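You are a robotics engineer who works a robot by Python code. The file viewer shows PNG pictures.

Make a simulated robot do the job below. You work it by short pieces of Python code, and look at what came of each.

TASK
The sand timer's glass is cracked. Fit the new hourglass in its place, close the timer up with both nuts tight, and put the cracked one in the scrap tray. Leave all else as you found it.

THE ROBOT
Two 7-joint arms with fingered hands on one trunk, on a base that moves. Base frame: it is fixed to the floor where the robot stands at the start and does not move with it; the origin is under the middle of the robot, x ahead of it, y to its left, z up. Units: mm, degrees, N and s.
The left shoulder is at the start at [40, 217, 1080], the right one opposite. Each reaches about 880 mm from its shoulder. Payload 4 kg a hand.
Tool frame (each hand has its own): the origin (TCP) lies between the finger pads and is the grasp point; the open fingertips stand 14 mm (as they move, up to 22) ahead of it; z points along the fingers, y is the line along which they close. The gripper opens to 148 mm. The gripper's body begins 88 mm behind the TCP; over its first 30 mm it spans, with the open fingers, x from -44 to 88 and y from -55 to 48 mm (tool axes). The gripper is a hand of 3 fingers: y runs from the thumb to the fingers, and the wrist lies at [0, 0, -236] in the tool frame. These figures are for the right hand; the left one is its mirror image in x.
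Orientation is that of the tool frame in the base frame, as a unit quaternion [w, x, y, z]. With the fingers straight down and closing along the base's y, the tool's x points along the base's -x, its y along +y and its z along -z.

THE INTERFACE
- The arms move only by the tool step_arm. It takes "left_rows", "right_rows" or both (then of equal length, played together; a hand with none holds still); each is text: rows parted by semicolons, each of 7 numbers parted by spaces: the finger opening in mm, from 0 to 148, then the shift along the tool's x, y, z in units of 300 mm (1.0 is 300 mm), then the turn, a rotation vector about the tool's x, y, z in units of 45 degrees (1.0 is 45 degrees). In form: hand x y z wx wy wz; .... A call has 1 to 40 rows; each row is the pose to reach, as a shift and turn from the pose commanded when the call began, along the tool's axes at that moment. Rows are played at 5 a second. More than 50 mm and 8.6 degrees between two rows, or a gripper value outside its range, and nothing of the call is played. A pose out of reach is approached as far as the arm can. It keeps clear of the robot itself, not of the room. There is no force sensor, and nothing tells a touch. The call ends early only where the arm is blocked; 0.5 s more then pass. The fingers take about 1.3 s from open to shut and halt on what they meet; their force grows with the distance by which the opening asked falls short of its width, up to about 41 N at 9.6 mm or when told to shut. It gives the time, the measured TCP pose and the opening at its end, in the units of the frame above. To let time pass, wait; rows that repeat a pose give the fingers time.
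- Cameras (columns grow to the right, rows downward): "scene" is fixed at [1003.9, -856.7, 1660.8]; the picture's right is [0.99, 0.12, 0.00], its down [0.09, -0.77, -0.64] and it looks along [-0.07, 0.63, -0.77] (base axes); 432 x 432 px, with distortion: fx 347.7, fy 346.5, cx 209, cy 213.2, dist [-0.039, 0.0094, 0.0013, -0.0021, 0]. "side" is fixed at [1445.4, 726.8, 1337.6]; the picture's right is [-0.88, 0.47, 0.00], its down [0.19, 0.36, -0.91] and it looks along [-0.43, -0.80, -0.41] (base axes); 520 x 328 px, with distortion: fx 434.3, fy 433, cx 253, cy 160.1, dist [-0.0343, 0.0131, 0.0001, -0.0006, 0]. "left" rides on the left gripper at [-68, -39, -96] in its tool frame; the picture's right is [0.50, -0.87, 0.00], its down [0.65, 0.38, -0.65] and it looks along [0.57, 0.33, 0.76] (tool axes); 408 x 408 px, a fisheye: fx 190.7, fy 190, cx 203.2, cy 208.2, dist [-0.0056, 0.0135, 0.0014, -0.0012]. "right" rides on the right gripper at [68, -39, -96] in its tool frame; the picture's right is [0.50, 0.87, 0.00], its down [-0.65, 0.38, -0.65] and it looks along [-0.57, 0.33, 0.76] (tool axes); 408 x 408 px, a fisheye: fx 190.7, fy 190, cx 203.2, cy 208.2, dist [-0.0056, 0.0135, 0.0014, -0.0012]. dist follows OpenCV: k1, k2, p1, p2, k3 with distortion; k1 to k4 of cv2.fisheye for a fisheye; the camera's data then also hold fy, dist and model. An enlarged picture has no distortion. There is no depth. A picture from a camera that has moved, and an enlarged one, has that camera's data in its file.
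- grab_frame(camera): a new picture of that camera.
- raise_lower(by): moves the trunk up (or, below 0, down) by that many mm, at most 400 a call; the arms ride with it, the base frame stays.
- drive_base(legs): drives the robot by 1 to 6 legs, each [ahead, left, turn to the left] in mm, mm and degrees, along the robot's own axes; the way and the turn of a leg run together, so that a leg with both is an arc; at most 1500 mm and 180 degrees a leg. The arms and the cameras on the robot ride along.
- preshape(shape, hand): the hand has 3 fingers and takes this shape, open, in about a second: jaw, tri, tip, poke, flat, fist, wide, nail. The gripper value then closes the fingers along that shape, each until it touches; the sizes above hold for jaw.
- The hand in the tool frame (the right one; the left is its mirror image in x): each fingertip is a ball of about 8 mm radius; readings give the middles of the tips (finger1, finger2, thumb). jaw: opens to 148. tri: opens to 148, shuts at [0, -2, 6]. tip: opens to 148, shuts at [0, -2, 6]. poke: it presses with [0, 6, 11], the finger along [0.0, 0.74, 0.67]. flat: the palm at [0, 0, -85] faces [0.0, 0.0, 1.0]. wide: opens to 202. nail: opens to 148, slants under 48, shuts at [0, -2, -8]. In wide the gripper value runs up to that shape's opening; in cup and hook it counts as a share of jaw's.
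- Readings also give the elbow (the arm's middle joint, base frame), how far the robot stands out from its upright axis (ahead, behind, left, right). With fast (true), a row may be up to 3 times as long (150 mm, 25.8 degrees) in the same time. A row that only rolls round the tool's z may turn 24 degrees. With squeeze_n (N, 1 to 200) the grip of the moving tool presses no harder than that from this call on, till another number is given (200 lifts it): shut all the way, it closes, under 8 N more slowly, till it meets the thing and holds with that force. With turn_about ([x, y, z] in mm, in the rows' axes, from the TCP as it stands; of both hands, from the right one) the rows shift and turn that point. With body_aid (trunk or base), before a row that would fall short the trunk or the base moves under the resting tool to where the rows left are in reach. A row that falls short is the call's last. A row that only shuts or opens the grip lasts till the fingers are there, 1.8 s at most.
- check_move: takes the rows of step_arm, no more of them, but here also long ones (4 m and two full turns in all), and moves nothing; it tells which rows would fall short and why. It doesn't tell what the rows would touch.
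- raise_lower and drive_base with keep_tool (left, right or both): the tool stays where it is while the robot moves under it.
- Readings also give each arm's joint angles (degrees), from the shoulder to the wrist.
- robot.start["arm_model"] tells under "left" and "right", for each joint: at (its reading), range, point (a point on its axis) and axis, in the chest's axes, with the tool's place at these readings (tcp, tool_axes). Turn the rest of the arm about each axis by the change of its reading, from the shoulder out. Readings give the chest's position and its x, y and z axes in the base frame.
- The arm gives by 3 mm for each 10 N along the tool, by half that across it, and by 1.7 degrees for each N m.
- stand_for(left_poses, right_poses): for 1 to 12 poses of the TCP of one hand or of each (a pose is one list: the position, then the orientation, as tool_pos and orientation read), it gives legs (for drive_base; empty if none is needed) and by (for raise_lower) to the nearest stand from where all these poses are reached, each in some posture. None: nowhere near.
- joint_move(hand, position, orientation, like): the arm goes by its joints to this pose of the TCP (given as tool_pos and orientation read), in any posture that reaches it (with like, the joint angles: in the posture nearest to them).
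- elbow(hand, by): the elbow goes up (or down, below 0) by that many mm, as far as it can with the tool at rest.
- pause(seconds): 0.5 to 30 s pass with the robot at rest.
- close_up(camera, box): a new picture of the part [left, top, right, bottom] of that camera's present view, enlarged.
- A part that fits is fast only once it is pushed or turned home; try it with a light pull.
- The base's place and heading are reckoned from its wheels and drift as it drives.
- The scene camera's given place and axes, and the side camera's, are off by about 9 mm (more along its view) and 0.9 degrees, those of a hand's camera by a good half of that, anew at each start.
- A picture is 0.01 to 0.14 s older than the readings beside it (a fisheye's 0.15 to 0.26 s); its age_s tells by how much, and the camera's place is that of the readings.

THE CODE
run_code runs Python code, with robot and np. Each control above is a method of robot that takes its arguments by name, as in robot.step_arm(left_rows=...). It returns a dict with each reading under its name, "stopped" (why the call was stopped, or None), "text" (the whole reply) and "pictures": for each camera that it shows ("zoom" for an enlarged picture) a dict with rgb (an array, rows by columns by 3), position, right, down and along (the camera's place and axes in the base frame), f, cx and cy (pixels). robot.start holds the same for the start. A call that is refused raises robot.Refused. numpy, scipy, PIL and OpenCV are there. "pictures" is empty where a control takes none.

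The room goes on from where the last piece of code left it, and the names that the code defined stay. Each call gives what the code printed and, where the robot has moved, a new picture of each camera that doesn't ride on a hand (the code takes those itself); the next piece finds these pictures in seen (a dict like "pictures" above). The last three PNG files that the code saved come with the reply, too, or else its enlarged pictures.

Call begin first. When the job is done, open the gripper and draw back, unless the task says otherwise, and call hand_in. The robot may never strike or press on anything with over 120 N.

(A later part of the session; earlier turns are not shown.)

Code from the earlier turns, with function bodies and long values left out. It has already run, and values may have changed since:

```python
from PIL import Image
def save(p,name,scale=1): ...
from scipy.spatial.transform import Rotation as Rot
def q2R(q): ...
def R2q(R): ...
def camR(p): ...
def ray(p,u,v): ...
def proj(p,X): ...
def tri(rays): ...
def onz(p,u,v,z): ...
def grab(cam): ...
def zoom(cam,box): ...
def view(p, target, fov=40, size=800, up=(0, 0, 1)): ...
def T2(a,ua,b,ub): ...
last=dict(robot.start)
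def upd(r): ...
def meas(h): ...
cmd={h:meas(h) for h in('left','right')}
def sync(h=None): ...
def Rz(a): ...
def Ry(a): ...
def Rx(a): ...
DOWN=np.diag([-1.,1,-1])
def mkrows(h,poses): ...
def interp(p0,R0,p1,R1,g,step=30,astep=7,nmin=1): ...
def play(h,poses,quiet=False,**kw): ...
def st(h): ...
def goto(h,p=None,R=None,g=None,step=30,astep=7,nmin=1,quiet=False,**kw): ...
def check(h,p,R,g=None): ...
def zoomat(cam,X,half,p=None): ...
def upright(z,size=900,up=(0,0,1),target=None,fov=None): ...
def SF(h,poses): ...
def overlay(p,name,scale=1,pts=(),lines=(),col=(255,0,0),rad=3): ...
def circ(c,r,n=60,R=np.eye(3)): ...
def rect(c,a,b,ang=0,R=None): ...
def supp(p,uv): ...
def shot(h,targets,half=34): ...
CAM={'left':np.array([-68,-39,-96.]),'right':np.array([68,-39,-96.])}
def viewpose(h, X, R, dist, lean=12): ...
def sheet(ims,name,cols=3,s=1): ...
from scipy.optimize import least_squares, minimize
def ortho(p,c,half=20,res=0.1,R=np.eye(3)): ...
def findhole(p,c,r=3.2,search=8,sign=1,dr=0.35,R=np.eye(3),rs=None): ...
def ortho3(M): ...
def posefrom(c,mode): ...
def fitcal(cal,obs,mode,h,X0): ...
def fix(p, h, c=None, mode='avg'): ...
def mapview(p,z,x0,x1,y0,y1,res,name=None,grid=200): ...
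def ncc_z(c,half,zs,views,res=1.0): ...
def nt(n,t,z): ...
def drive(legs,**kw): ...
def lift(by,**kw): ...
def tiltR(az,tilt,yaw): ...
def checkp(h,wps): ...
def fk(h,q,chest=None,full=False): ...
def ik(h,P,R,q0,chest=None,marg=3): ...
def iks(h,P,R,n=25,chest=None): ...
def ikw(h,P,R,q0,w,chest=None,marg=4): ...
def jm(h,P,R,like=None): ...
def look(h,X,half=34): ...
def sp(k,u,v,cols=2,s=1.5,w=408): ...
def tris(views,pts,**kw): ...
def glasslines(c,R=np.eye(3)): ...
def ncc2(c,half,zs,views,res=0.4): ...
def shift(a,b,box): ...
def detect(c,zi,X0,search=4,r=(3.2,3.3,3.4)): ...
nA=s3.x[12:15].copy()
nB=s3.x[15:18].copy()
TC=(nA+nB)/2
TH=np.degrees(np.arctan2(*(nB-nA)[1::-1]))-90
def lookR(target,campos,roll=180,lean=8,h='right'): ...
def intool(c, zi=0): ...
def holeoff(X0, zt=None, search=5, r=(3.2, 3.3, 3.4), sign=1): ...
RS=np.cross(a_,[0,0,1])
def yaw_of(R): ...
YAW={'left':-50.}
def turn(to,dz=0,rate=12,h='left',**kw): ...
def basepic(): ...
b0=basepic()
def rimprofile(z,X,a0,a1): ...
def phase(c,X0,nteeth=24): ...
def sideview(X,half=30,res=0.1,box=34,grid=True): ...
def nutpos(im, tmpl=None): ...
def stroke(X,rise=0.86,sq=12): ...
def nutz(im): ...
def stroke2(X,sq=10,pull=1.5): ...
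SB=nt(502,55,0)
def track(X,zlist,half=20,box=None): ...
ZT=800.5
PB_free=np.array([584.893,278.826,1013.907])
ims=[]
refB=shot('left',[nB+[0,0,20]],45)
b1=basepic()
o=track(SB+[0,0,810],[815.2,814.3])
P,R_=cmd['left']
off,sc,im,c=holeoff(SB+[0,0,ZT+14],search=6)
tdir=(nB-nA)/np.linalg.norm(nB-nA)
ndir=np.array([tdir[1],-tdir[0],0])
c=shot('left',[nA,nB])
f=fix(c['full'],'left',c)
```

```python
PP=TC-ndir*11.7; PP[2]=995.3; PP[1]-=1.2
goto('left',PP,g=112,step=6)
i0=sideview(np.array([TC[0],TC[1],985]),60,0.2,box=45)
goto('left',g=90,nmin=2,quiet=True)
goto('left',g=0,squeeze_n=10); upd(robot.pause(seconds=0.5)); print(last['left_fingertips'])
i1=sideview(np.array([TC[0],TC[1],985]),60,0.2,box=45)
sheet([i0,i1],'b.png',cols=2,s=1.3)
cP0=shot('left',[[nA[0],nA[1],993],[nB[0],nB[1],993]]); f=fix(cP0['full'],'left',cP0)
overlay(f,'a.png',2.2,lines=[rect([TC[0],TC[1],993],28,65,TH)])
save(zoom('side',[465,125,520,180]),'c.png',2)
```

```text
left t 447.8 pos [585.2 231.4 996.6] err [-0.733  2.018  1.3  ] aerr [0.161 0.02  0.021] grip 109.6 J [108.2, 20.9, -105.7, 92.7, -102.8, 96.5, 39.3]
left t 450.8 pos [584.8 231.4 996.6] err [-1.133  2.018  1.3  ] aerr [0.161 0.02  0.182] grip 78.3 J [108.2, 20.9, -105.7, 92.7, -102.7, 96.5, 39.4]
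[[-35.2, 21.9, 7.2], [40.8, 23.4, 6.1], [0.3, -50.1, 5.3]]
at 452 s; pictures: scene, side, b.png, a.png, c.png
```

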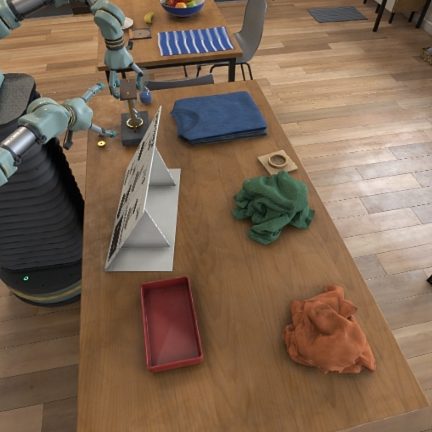

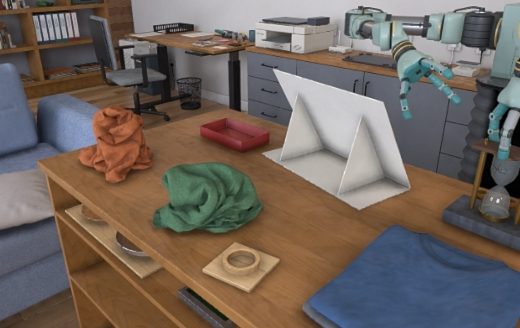

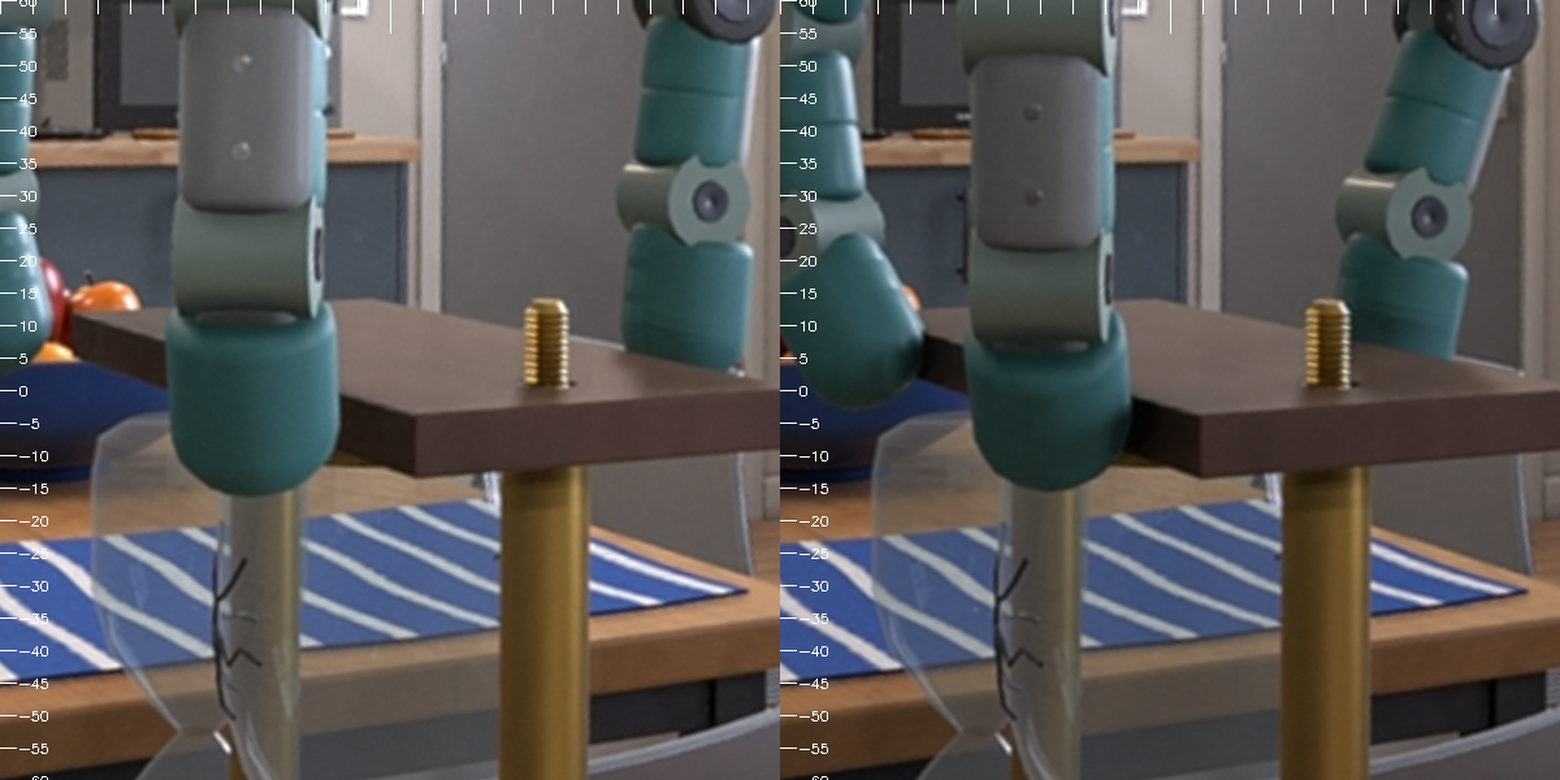

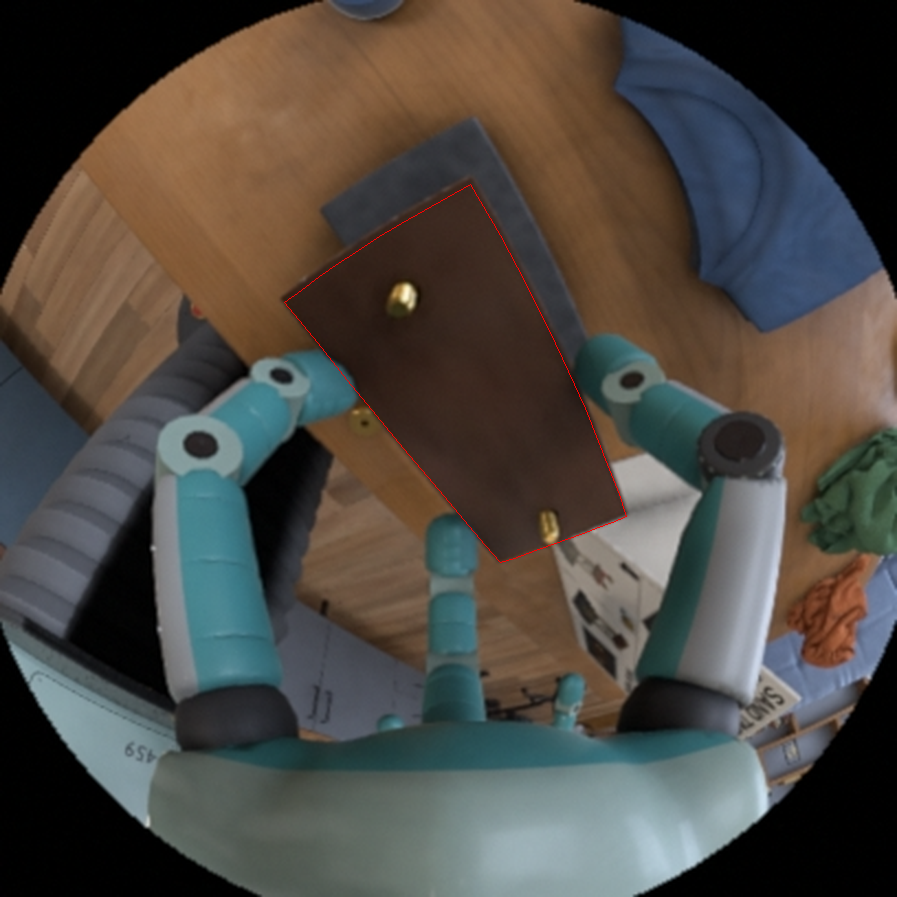

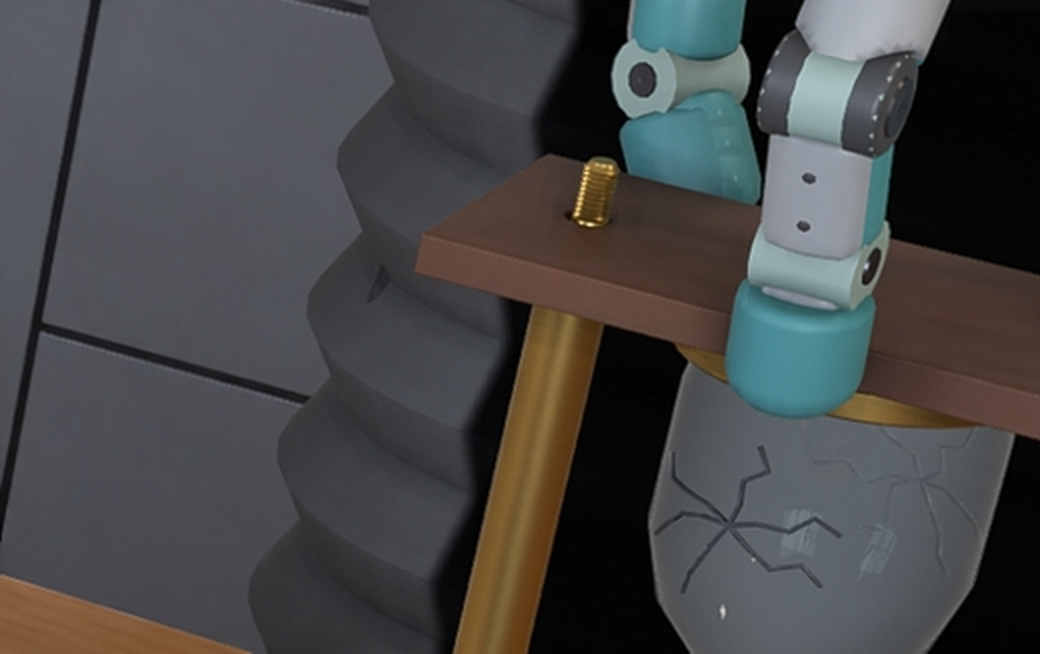

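```python
ims=[]; Xs=np.array([TC[0],TC[1],995])
for dz in (4,12,26):
    goto('left',PP+[0,0,dz],step=2,quiet=True); upd(robot.pause(seconds=0.5)); ims.append(sideview(Xs,60,0.2,box=45)); print(last['left_fingertips'],last['left_tool_pos'])
sheet(ims,'b.png',cols=3,s=0.95)
cP1=shot('left',[[nA[0],nA[1],1019],[nB[0],nB[1],1019]]); f=fix(cP1['full'],'left',cP1)
overlay(f,'a.png',2.2,lines=[rect([TC[0],TC[1],1019],28,65,TH)])
save(zoom('side',[465,120,520,175]),'c.png',2)
```

```text
[[-25.2, 20.4, 4.5], [30.1, 20.6, 5.1], [-0.4, -47.7, 6.2]] [584.0, 230.8, 999.1]
[[-25.1, 19.0, 4.9], [31.0, 20.3, 5.1], [-0.2, -49.2, 5.3]] [585.3, 231.4, 1007.0]
[[-25.8, 18.3, 5.6], [31.5, 18.7, 4.7], [-0.2, -49.2, 5.3]] [585.9, 230.1, 1021.3]
at 458 s; pictures: scene, side, b.png, a.png, c.png
```

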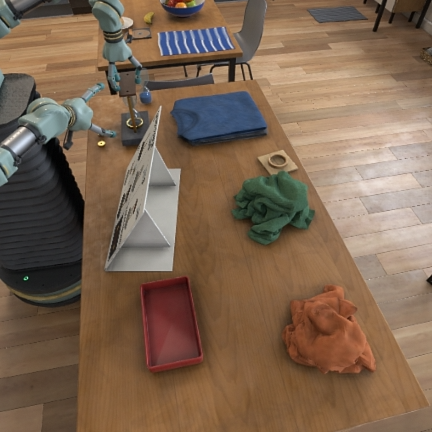

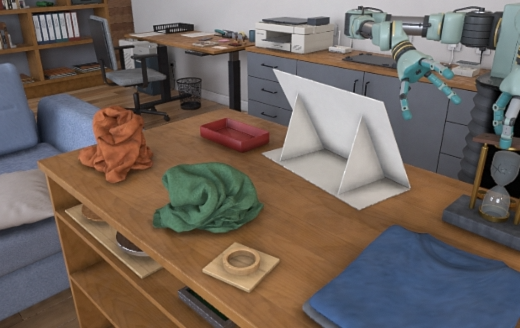

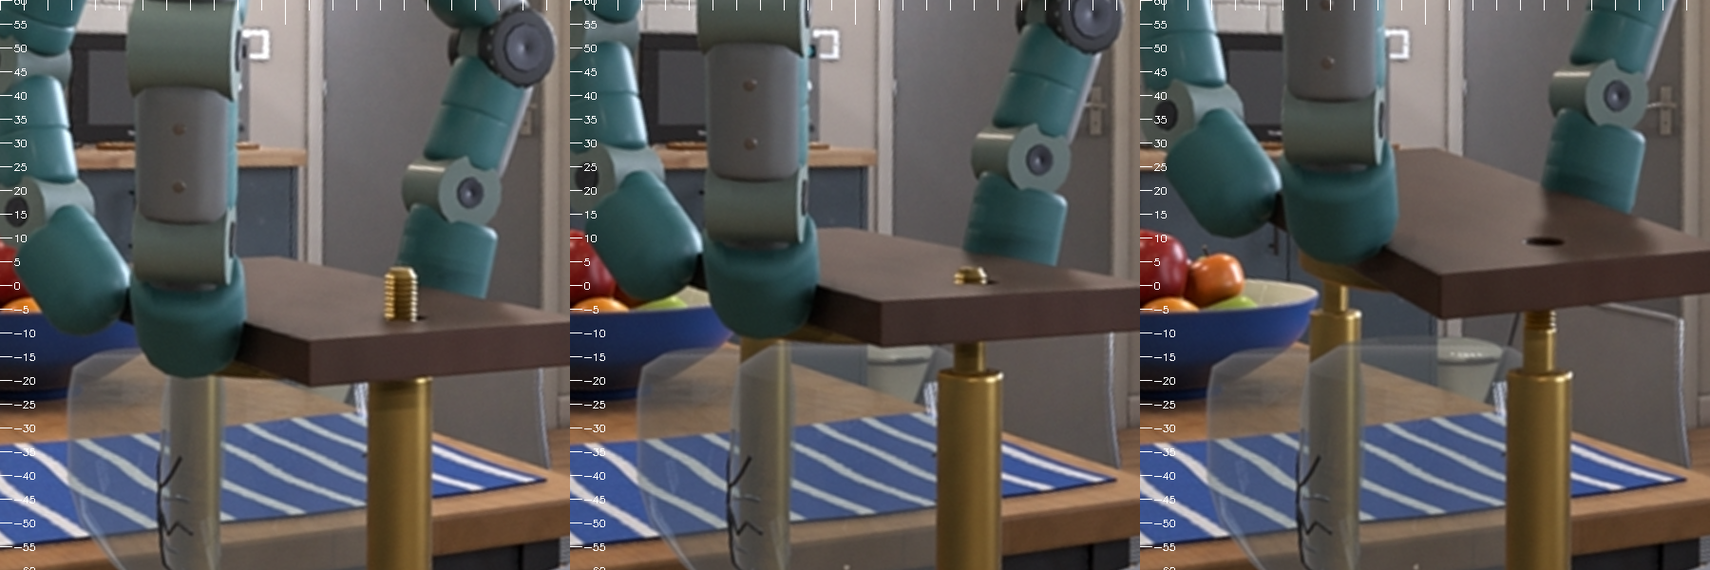

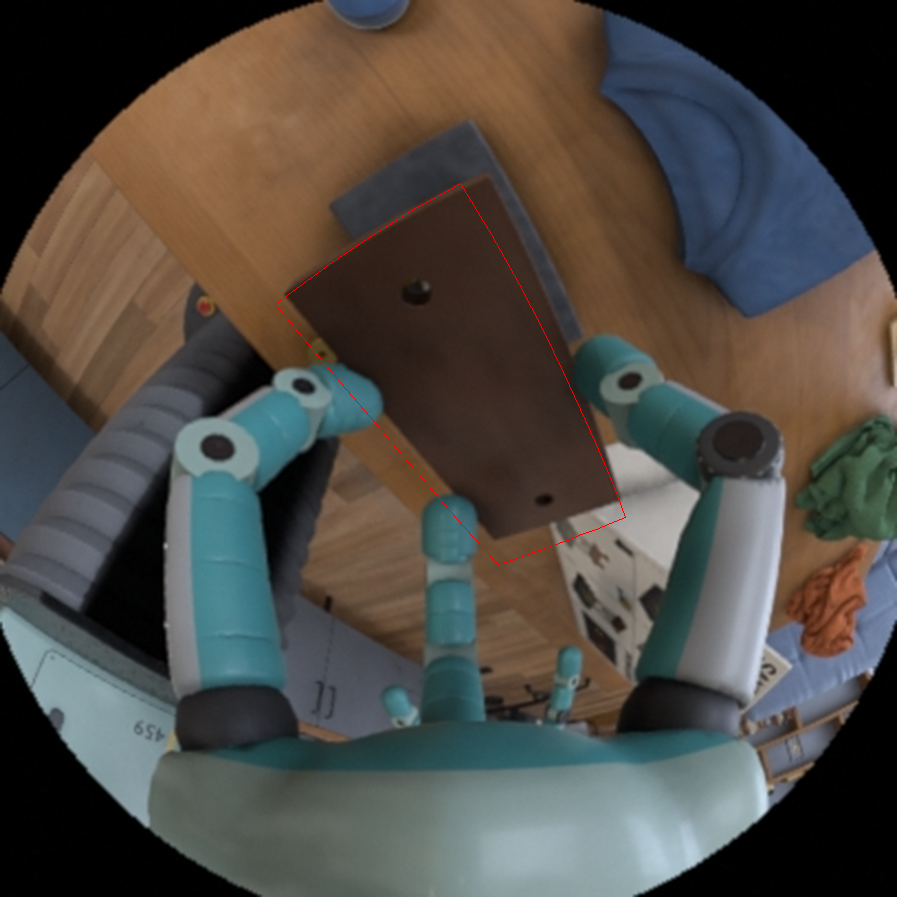

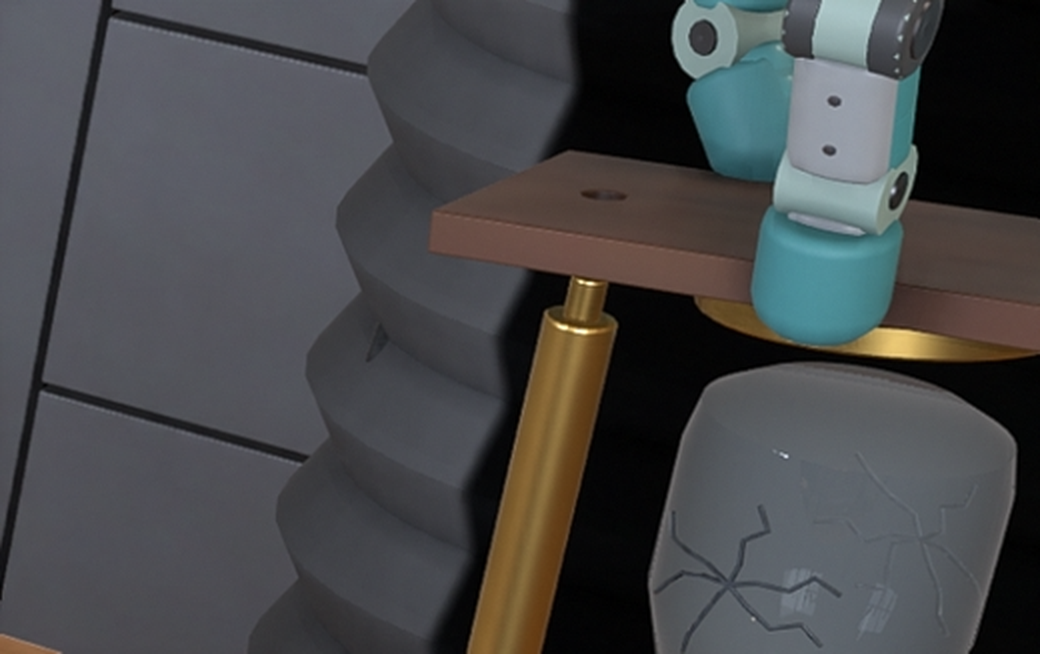

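```python
PLC=np.array([[28,65,0],[-28,65,0],[-28,-65,0],[28,-65,0],[0,48.15,0],[0,-48.15,0]],float)  # x=n, y=t
def fitplate(obsl,x0):
    def f(x):
        R=Rz(TH)@Rot.from_rotvec(np.radians(x[3:])).as_matrix(); r=[]
        for p,i,uv in obsl:
            o,d=ray(p,*uv); v=x[:3]+R@(PLC[i] if np.isscalar(i) else np.array(i,float))-o; r+=list(v-d*(v@d))
        return r
    s=least_squares(f,x0); return s.x,np.sqrt(np.mean(np.square(s.fun)))
k=2.2; U=lambda u,v:((u+.5)/k-.5,(v+.5)/k-.5)
x,e=fitplate([(f,0,U(488,177)),(f,1,U(286,296)),(f,2,U(494,539)),(f,3,U(620,500)),(f,4,U(416,292)),(f,5,U(544,499))],np.r_[TC[:2],1019,0,0,0]); print(x,e)
P,R=posefrom(cP1,'avg'); Rp=Rz(TH)@Rot.from_rotvec(np.radians(x[3:])).as_matrix()
print('tips in plate frame',(np.array(last['left_fingertips'])@R.T+P-x[:3])@Rp)
print('holes',x[:3]+PLC[4:]@Rp.T, nB,nA)
z1=zoom('left',[130,140,300,260]); save(z1,'a.png',2.2)
Image.fromarray(sideview(Xs+[0,0,10],50,0.1,box=40)).save('b.png')
save(zoom('scene',[100,55,160,115]),'c.png',2)
```

```text
[ 600.244  234.359 1015.593    7.031   -2.401   -2.578] 0.23045483269043038
tips in plate frame [[-34.037  24.129  -1.856]
 [-31.874 -32.611   5.9  ]
 [ 34.481   1.394  -1.604]]
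holes [[ 590.245  281.084 1021.528]
 [ 610.242  187.633 1009.657]] [ 585.174  280.175 1007.   ] [ 609.344  186.856 1007.   ]
at 458 s; pictures: a.png, b.png, c.png
```

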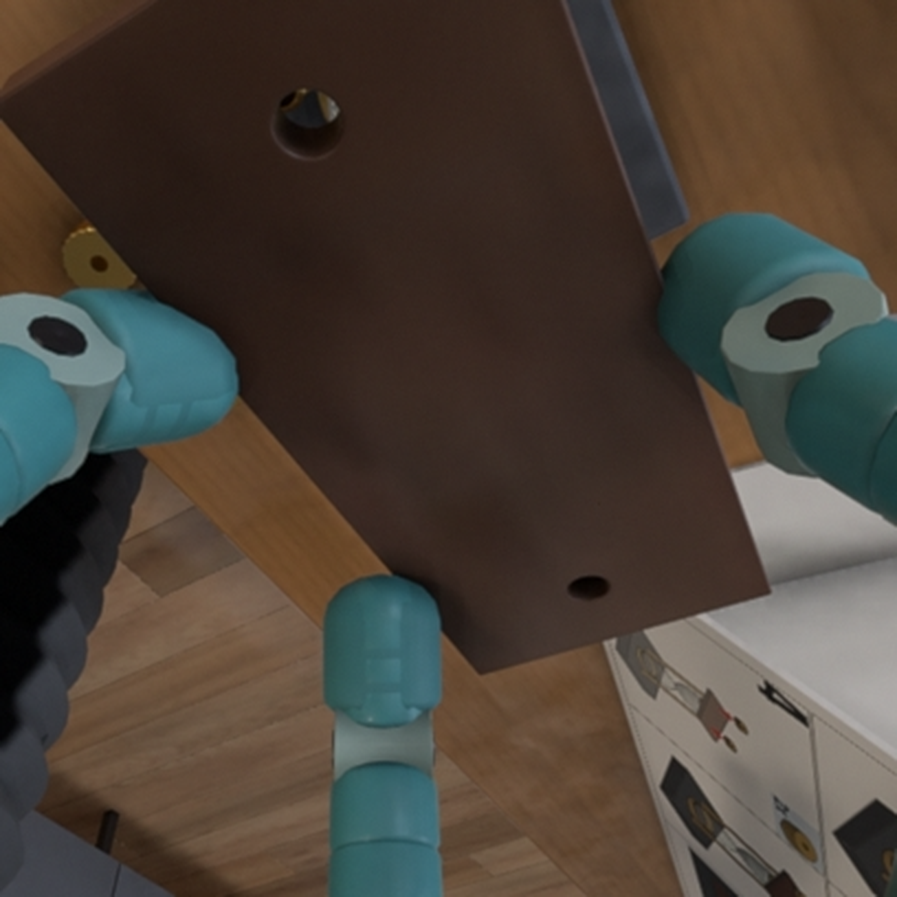

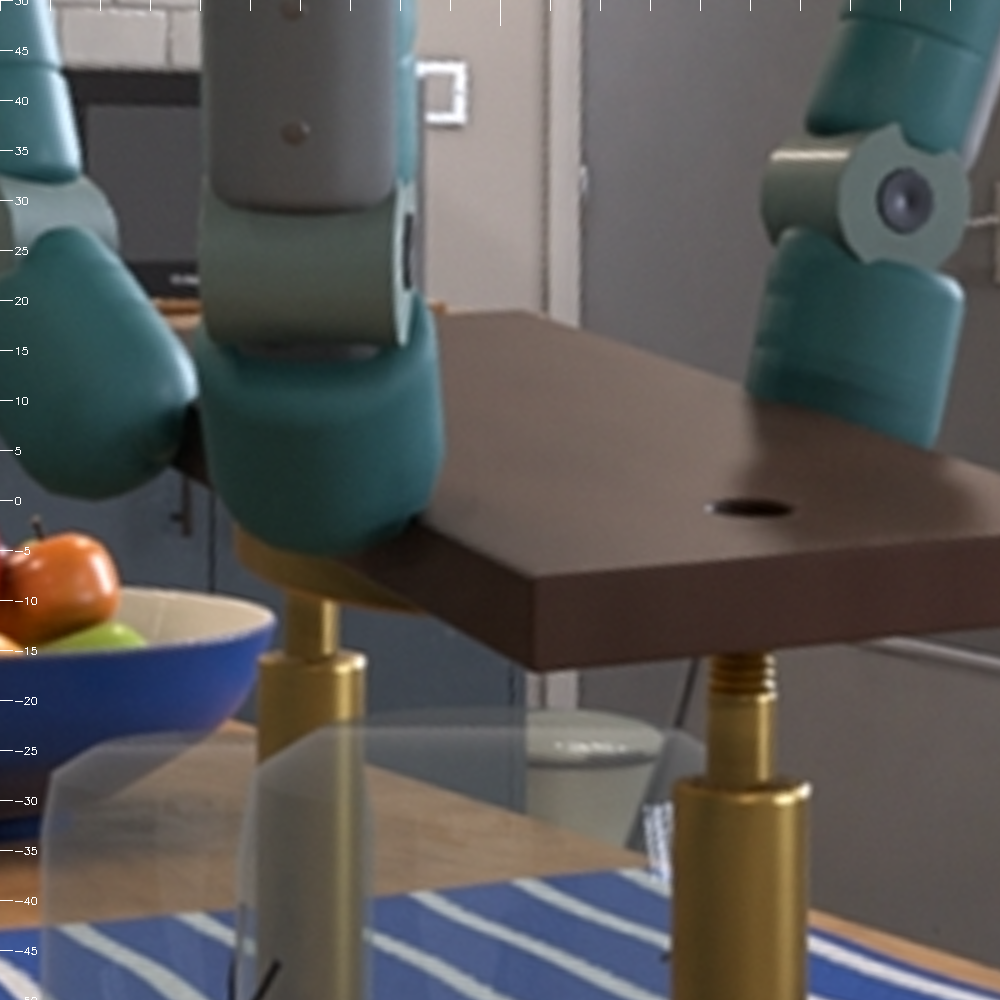

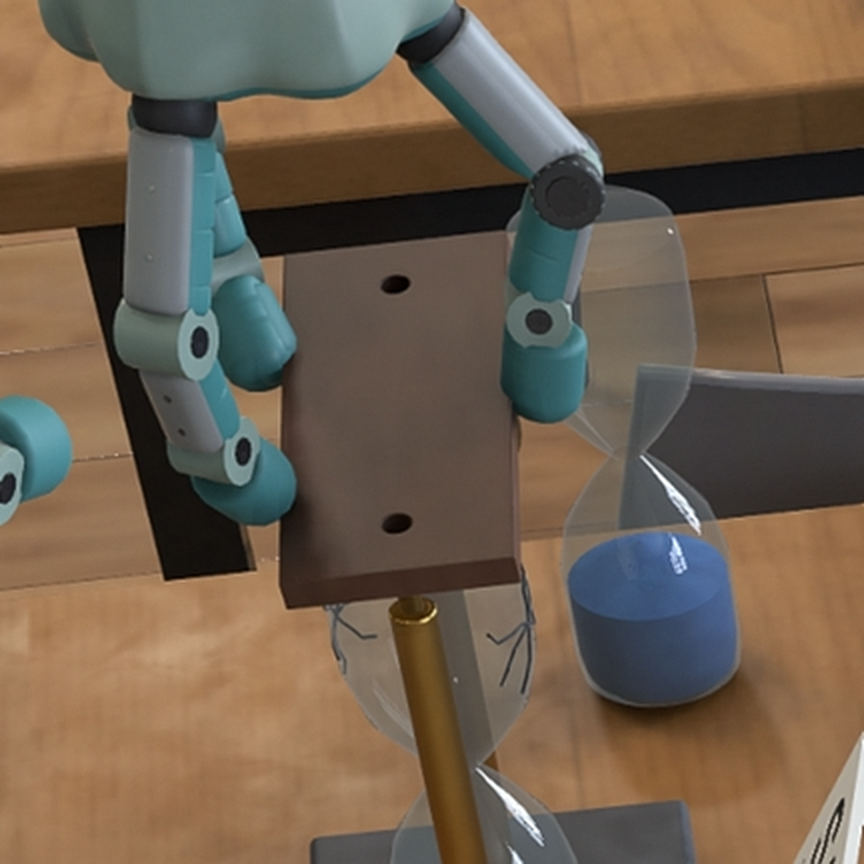

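```python
def about(h,Rc,pivot,sh=(0,0,0)):
    P,R=cmd[h]; return np.array(pivot)+Rc@(P-pivot)+sh, Rc@R
hA=x[:3]+Rp@np.array([0,-48.15,-6])
Rwant=Rz(TH)@Rx(4.5)
P,R=about('left',Rwant@Rp.T,hA,[-0.6,-0.8,0])
goto('left',P,R,step=2,astep=1)
cP2=shot('left',[[nA[0],nA[1],1010],[nB[0],nB[1],1017]]); f=fix(cP2['full'],'left',cP2)
print(last['left_fingertips'])
overlay(f,'a.png',2.2,lines=[rect([TC[0],TC[1],1013.6],28,65,R=Rwant)])
Image.fromarray(sideview(Xs+[0,0,10],50,0.1,box=40)).save('b.png')
save(zoom('scene',[100,55,160,115]),'c.png',2)
```

```text
left t 459.1 pos [ 584.7  229.7 1019.8] err [ 0.803  1.396 -0.038] aerr [-0.089 -0.193 -0.098] grip 68.0 J [109.3, 21.8, -103.9, 90.5, -99.2, 98.6, 37.7]
[[-25.8, 18.3, 5.6], [31.5, 18.7, 4.7], [-0.2, -49.2, 5.3]]
at 460 s; pictures: scene, side, a.png, b.png, c.png
```

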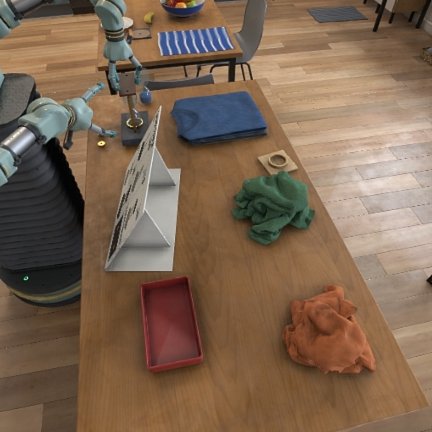

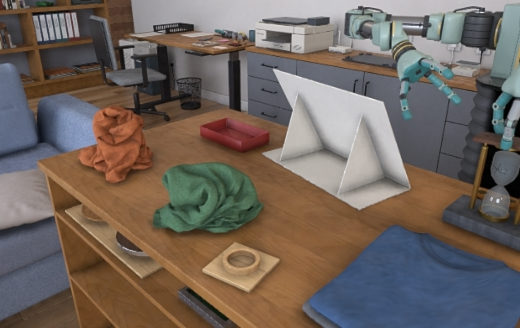

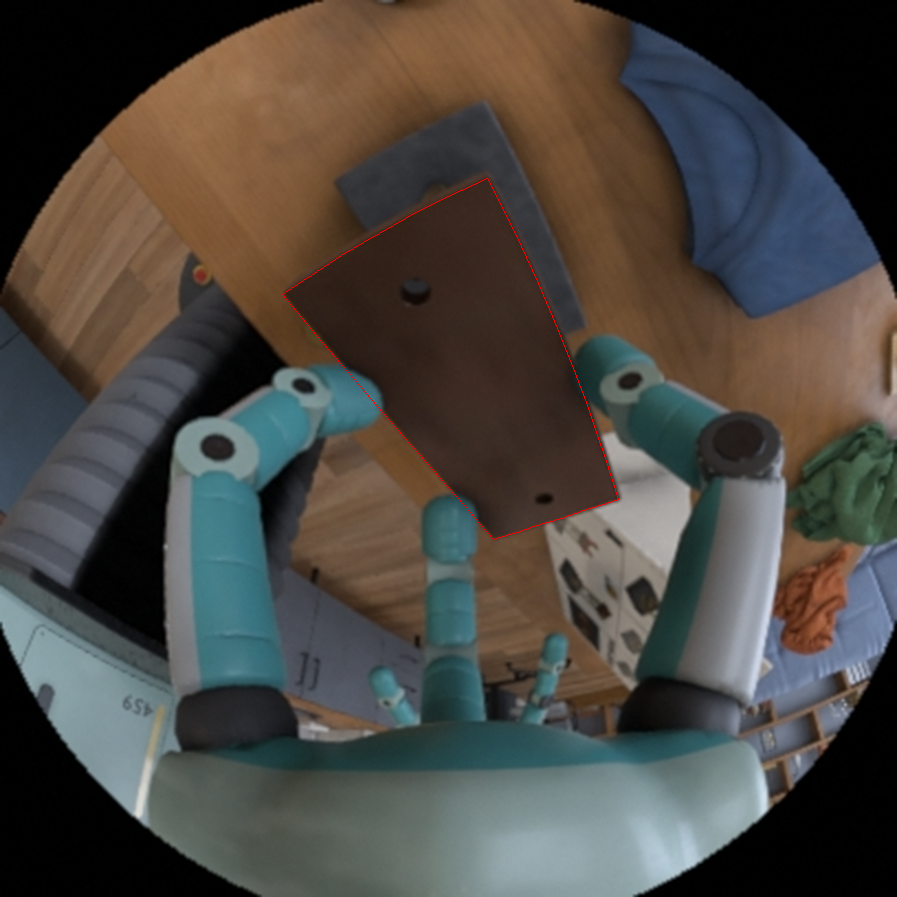

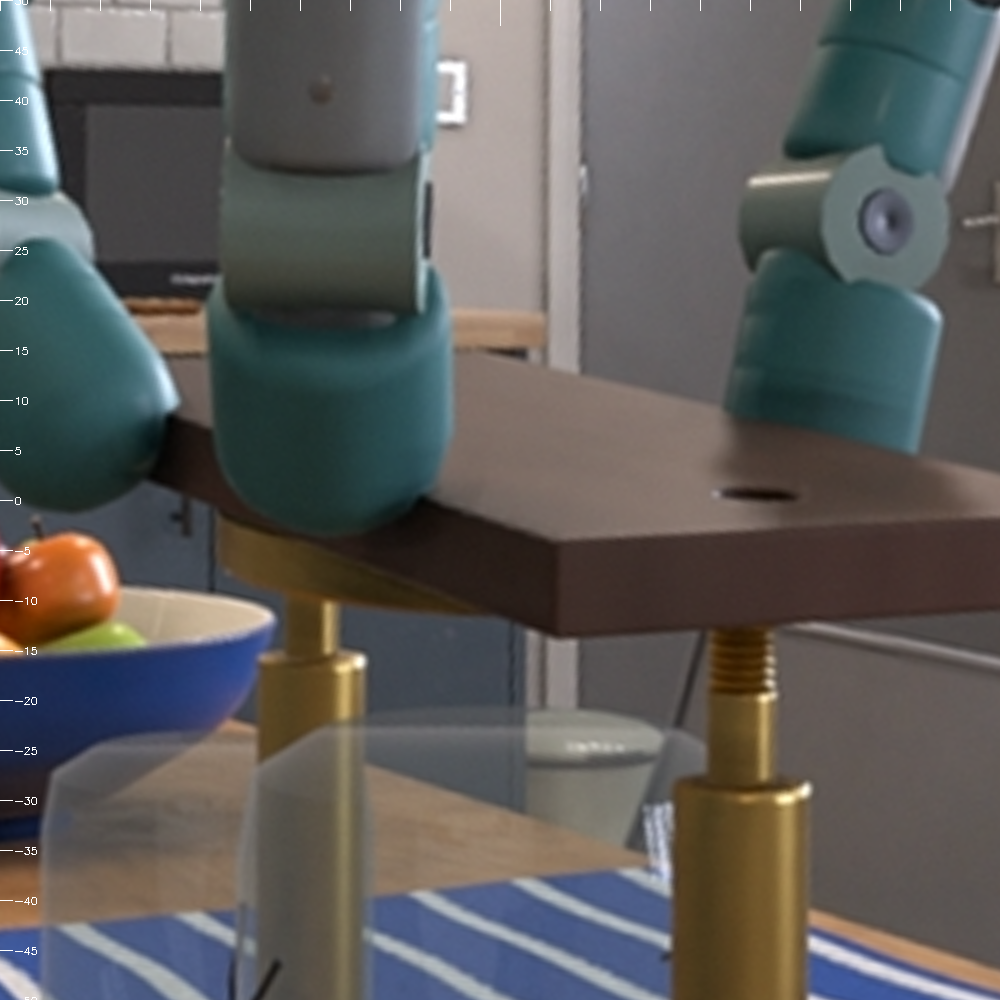

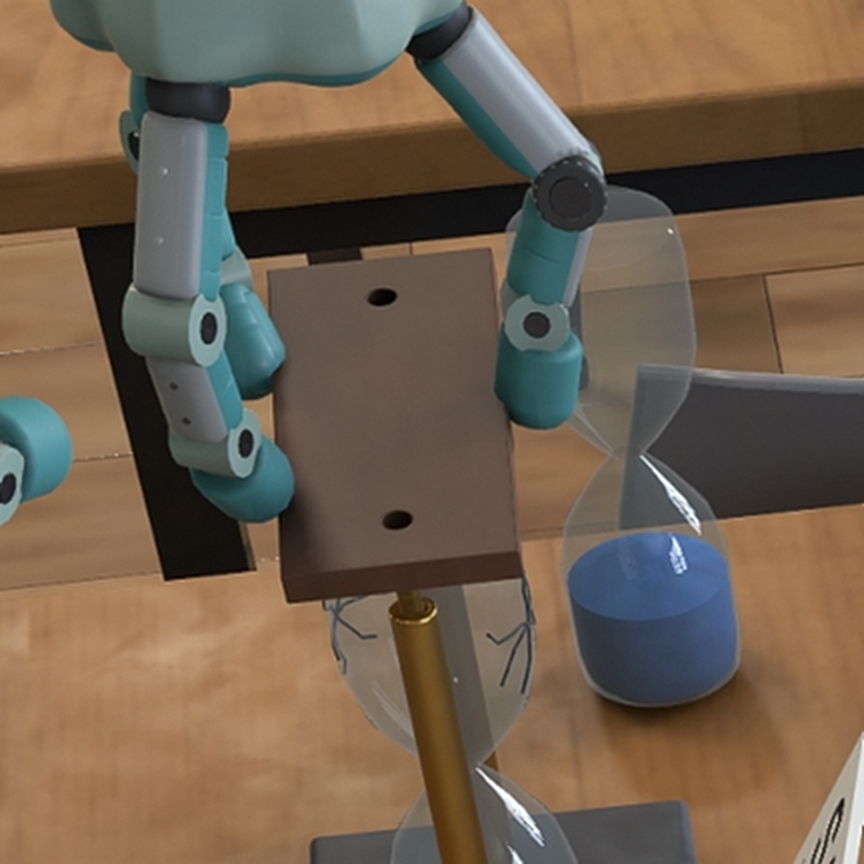

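```python
ims=[]
P,R=cmd['left']; goto('left',P-0.6*RS+[0,0,-4],step=1.5,quiet=True)
upd(robot.pause(seconds=0.5)); ims.append(sideview(Xs,55,0.2,box=42))
P,R=about('left',Rz(TH)@Rx(-2.5)@Rz(-TH),[nA[0],nA[1],1002],[0,0,-2]); goto('left',P,R,step=1.5,astep=0.7,quiet=True)
c=shot('left',[[nB[0],nB[1],1007]]); ims.append(sideview(Xs,55,0.2,box=42)); st('left'); print(last['left_fingertips'])
sheet(ims+[c['z'][0]],'a.png',cols=3)
```

```text
left t 462.8 pos [ 582.7  231.  1012.9] err [-0.479  1.995  1.117] aerr [-0.167  0.135 -0.129] grip 68.0 J [107.7, 23.7, -102.7, 91.6, -99.0, 96.4, 38.3]
[[-25.8, 18.3, 5.6], [31.5, 18.7, 4.7], [-0.2, -49.2, 5.3]]
at 463 s; pictures: scene, side, a.png
```

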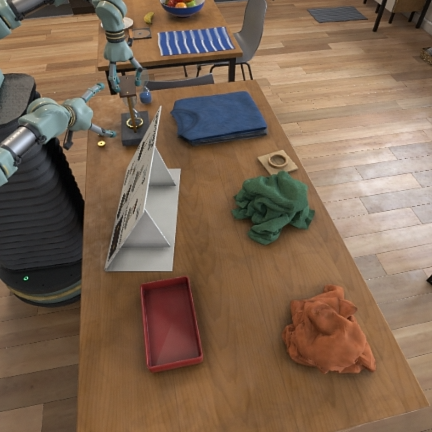

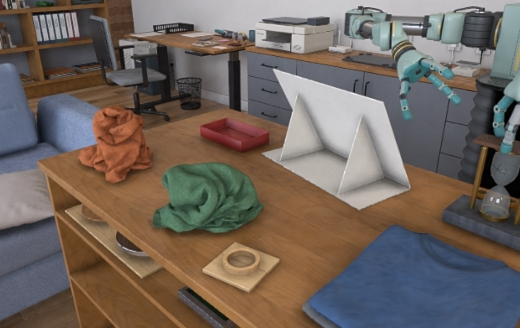

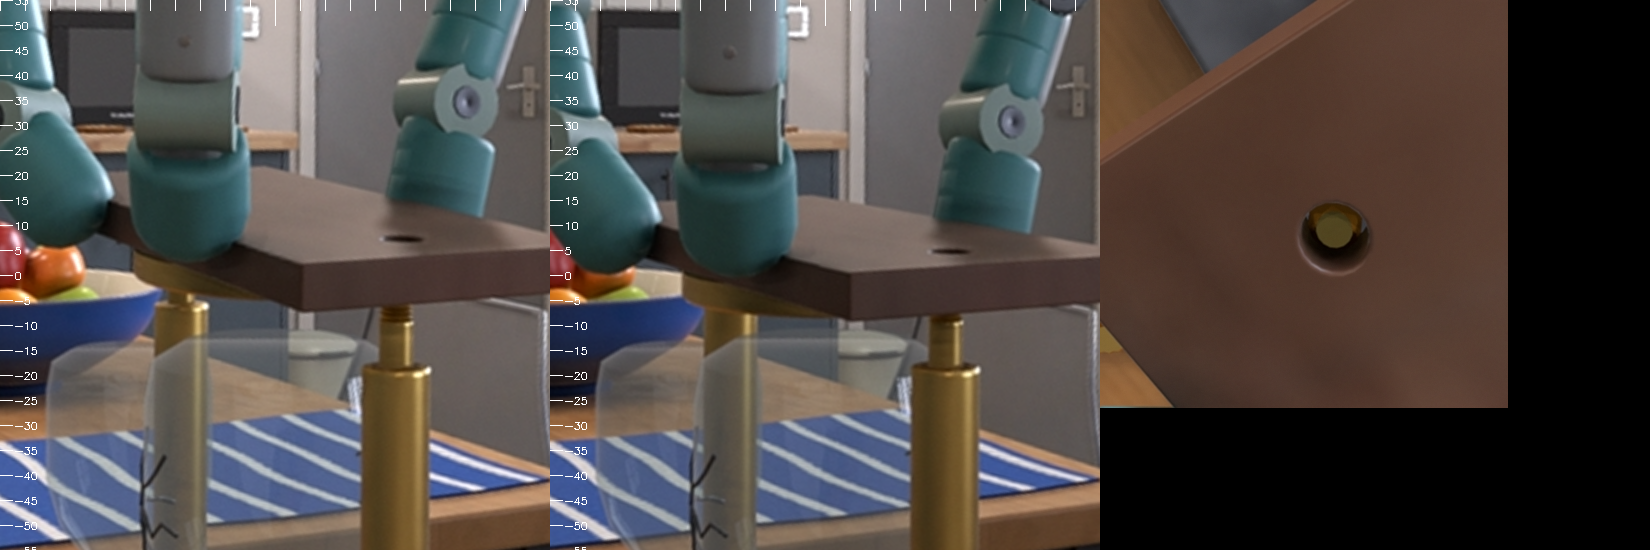

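```python
P,R=about('left',Rz(TH)@Rx(-2)@Rz(-TH),[nA[0],nA[1],1002],[0,0,-11]); goto('left',P,R,step=2,astep=0.7,quiet=True)
upd(robot.pause(seconds=0.5)); i0=sideview(Xs,55,0.2,box=42)
P,R_=cmd['left']; play('left',[(P,R_,g) for g in (72,78,88,100,112,112)],quiet=True)
goto('left',P+[0,0,45],step=8,quiet=True)
upd(robot.pause(seconds=0.5)); i1=sideview(Xs,55,0.2,box=42)
sheet([i0,i1],'a.png',cols=2,s=1.3)
for yaw in (TH,TH+180): print(yaw,'thumb dir',-(Rz(yaw)@DOWN)[:,1],'cam',(Rz(yaw)@DOWN)@CAM['left'])
```

```text
14.520469579169102 thumb dir [ 0.251 -0.968 -0.   ] cam [ 75.606 -20.705  96.   ]
194.52046957916912 thumb dir [-0.251  0.968 -0.   ] cam [-75.606  20.705  96.   ]
at 471 s; pictures: scene, side, a.png
```

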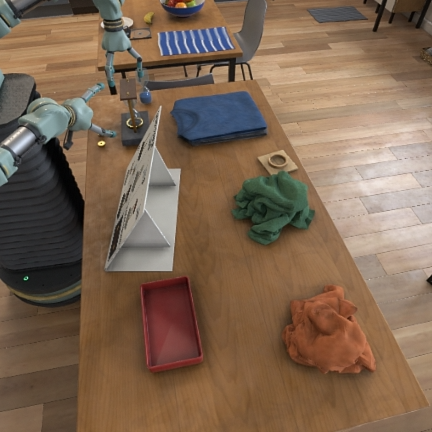

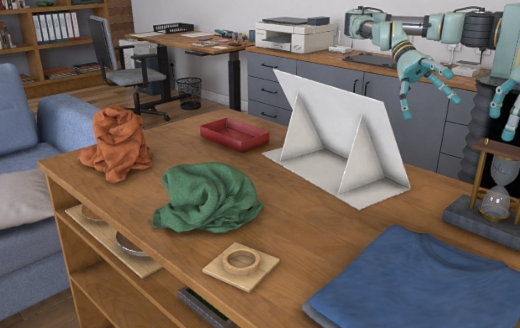

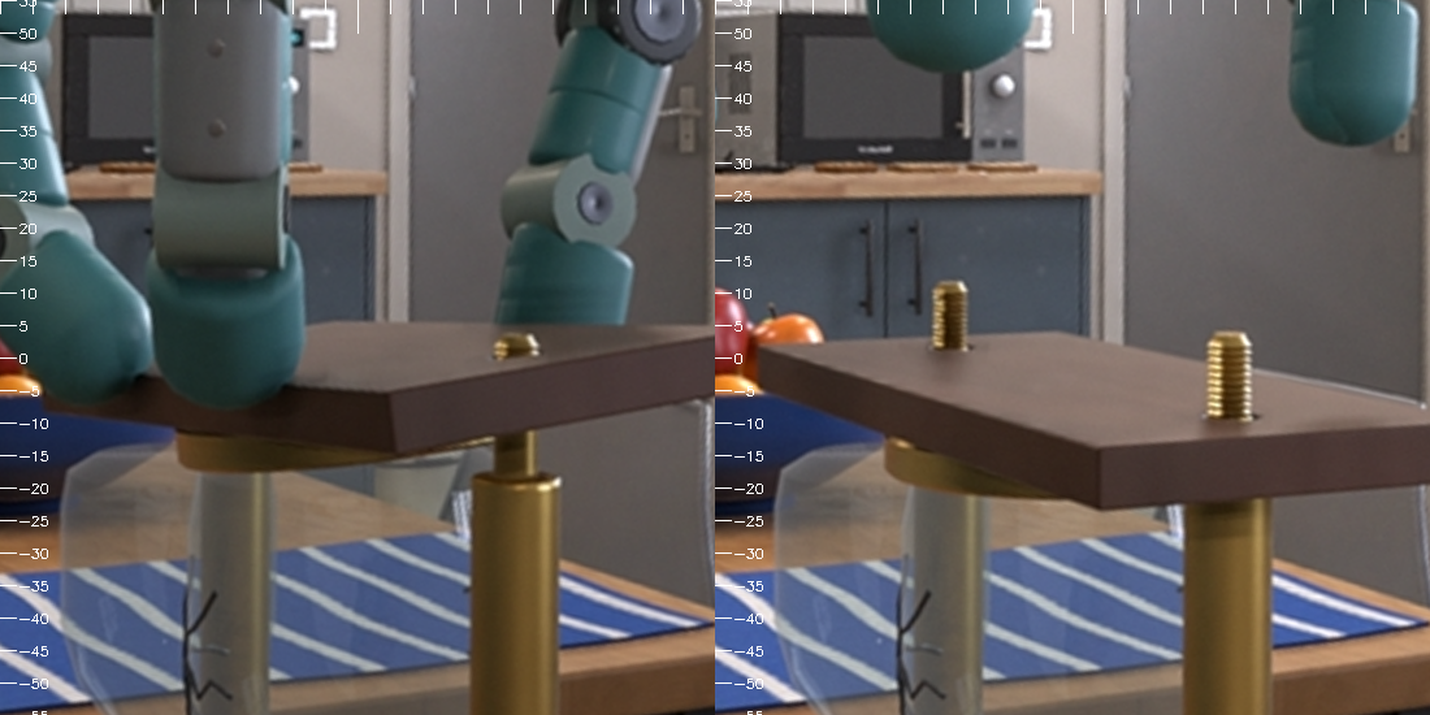

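```python
goto('left',R=Rz(TH+90)@DOWN,quiet=True); YAW['left']=TH+90
turn(TH+180,rate=20,quiet=True)
PP=TC+tdir*31.6; PP[2]=993.2; PP[1]-=1.5
goto('left',PP+[0,0,30],g=90,step=15,quiet=True)
goto('left',PP,step=5)
c=shot('left',[[nB[0],nB[1],993]]); f=fix(c['full'],'left',c); i0=sideview(Xs,55,0.2,box=42)
goto('left',g=76,nmin=2,quiet=True)
goto('left',g=0,squeeze_n=9); 
for i in range(3): upd(robot.pause(seconds=1)); print(last['left_fingertips'],last['left_grip_width'])
i1=sideview(Xs,55,0.2,box=42)
cP0=shot('left',[[nA[0],nA[1],993],[nB[0],nB[1],993]]); f=fix(cP0['full'],'left',cP0)
overlay(f,'a.png',2.2,lines=[rect([TC[0],TC[1],993],28,65,TH)]); sheet([i0,i1],'b.png',cols=2,s=1.3)
```

```text
left t 476.3 pos [587.9 263.8 994.2] err [-1.436  1.194  1.   ] aerr [ 0.114  0.014 -0.157] grip 89.1 J [104.9, 25.0, -101.8, 91.8, -108.4, 101.6, 123.4]
left t 478.9 pos [587.9 264.  993.9] err [-1.436  1.394  0.7  ] aerr [ 0.114  0.014 -0.157] grip 62.5 J [104.9, 25.0, -101.8, 91.9, -108.4, 101.6, 123.4]
[[-35.5, 19.7, 6.0], [34.4, 19.6, 6.5], [0.2, -39.6, 5.5]] 62.5
[[-35.5, 19.7, 6.0], [34.4, 19.6, 6.5], [0.2, -39.6, 5.5]] 62.9
[[-35.5, 19.7, 6.0], [34.4, 19.6, 6.5], [-0.5, -37.6, 6.4]] 62.3
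at 482 s; pictures: scene, side, a.png, b.png
```

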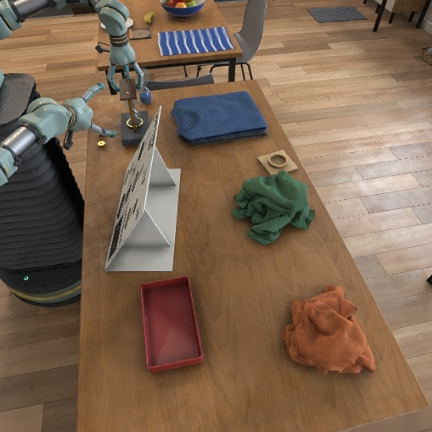

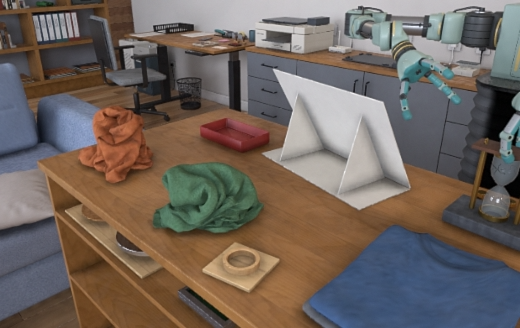

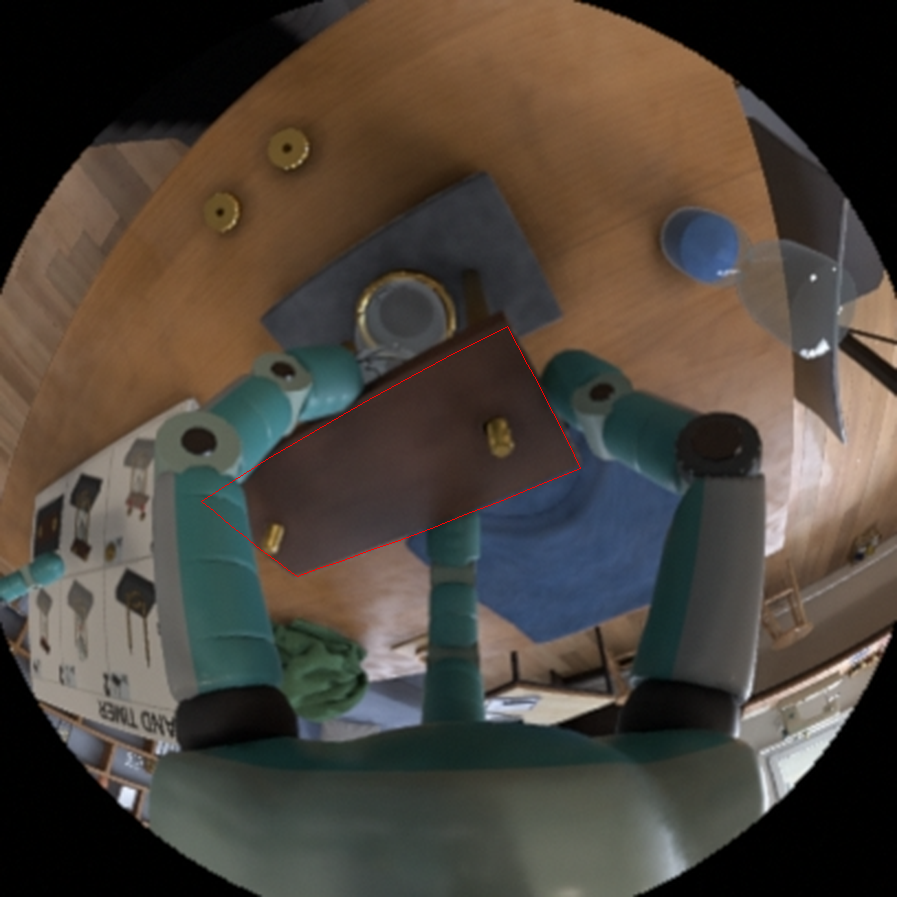

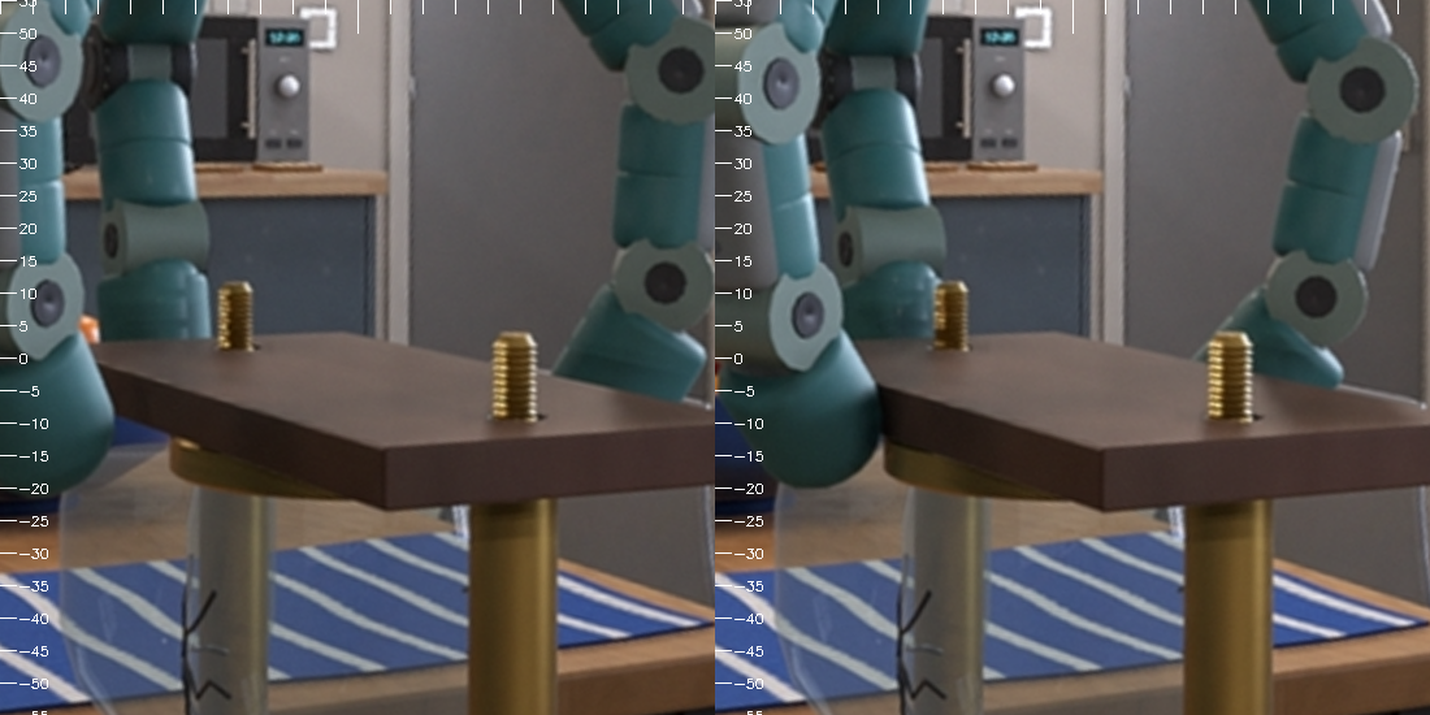

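```python
ims=[]
for dz in (3,7,12):
    goto('left',PP+[0,0,dz],step=2,quiet=True); upd(robot.pause(seconds=0.5)); ims.append(sideview(Xs,55,0.2,box=42)); print(last['left_fingertips'],last['left_tool_pos'])
sheet(ims,'b.png',cols=3)
cP1=shot('left',[[nA[0],nA[1],1005],[nB[0],nB[1],1005]]); f=fix(cP1['full'],'left',cP1)
overlay(f,'a.png',2.2,lines=[rect([TC[0],TC[1],1005],28,65,TH)])
```

```text
[[-35.5, 19.7, 6.0], [34.4, 19.6, 6.5], [-0.5, -37.6, 6.4]] [588.5, 266.1, 996.2]
[[-35.5, 19.7, 6.0], [34.4, 19.6, 6.5], [-0.4, -37.9, 4.7]] [589.9, 265.9, 998.8]
[[-35.8, 20.2, 5.7], [33.6, 20.7, 5.9], [-0.4, -37.9, 4.7]] [589.8, 266.7, 1005.3]
at 487 s; pictures: scene, side, b.png, a.png
```

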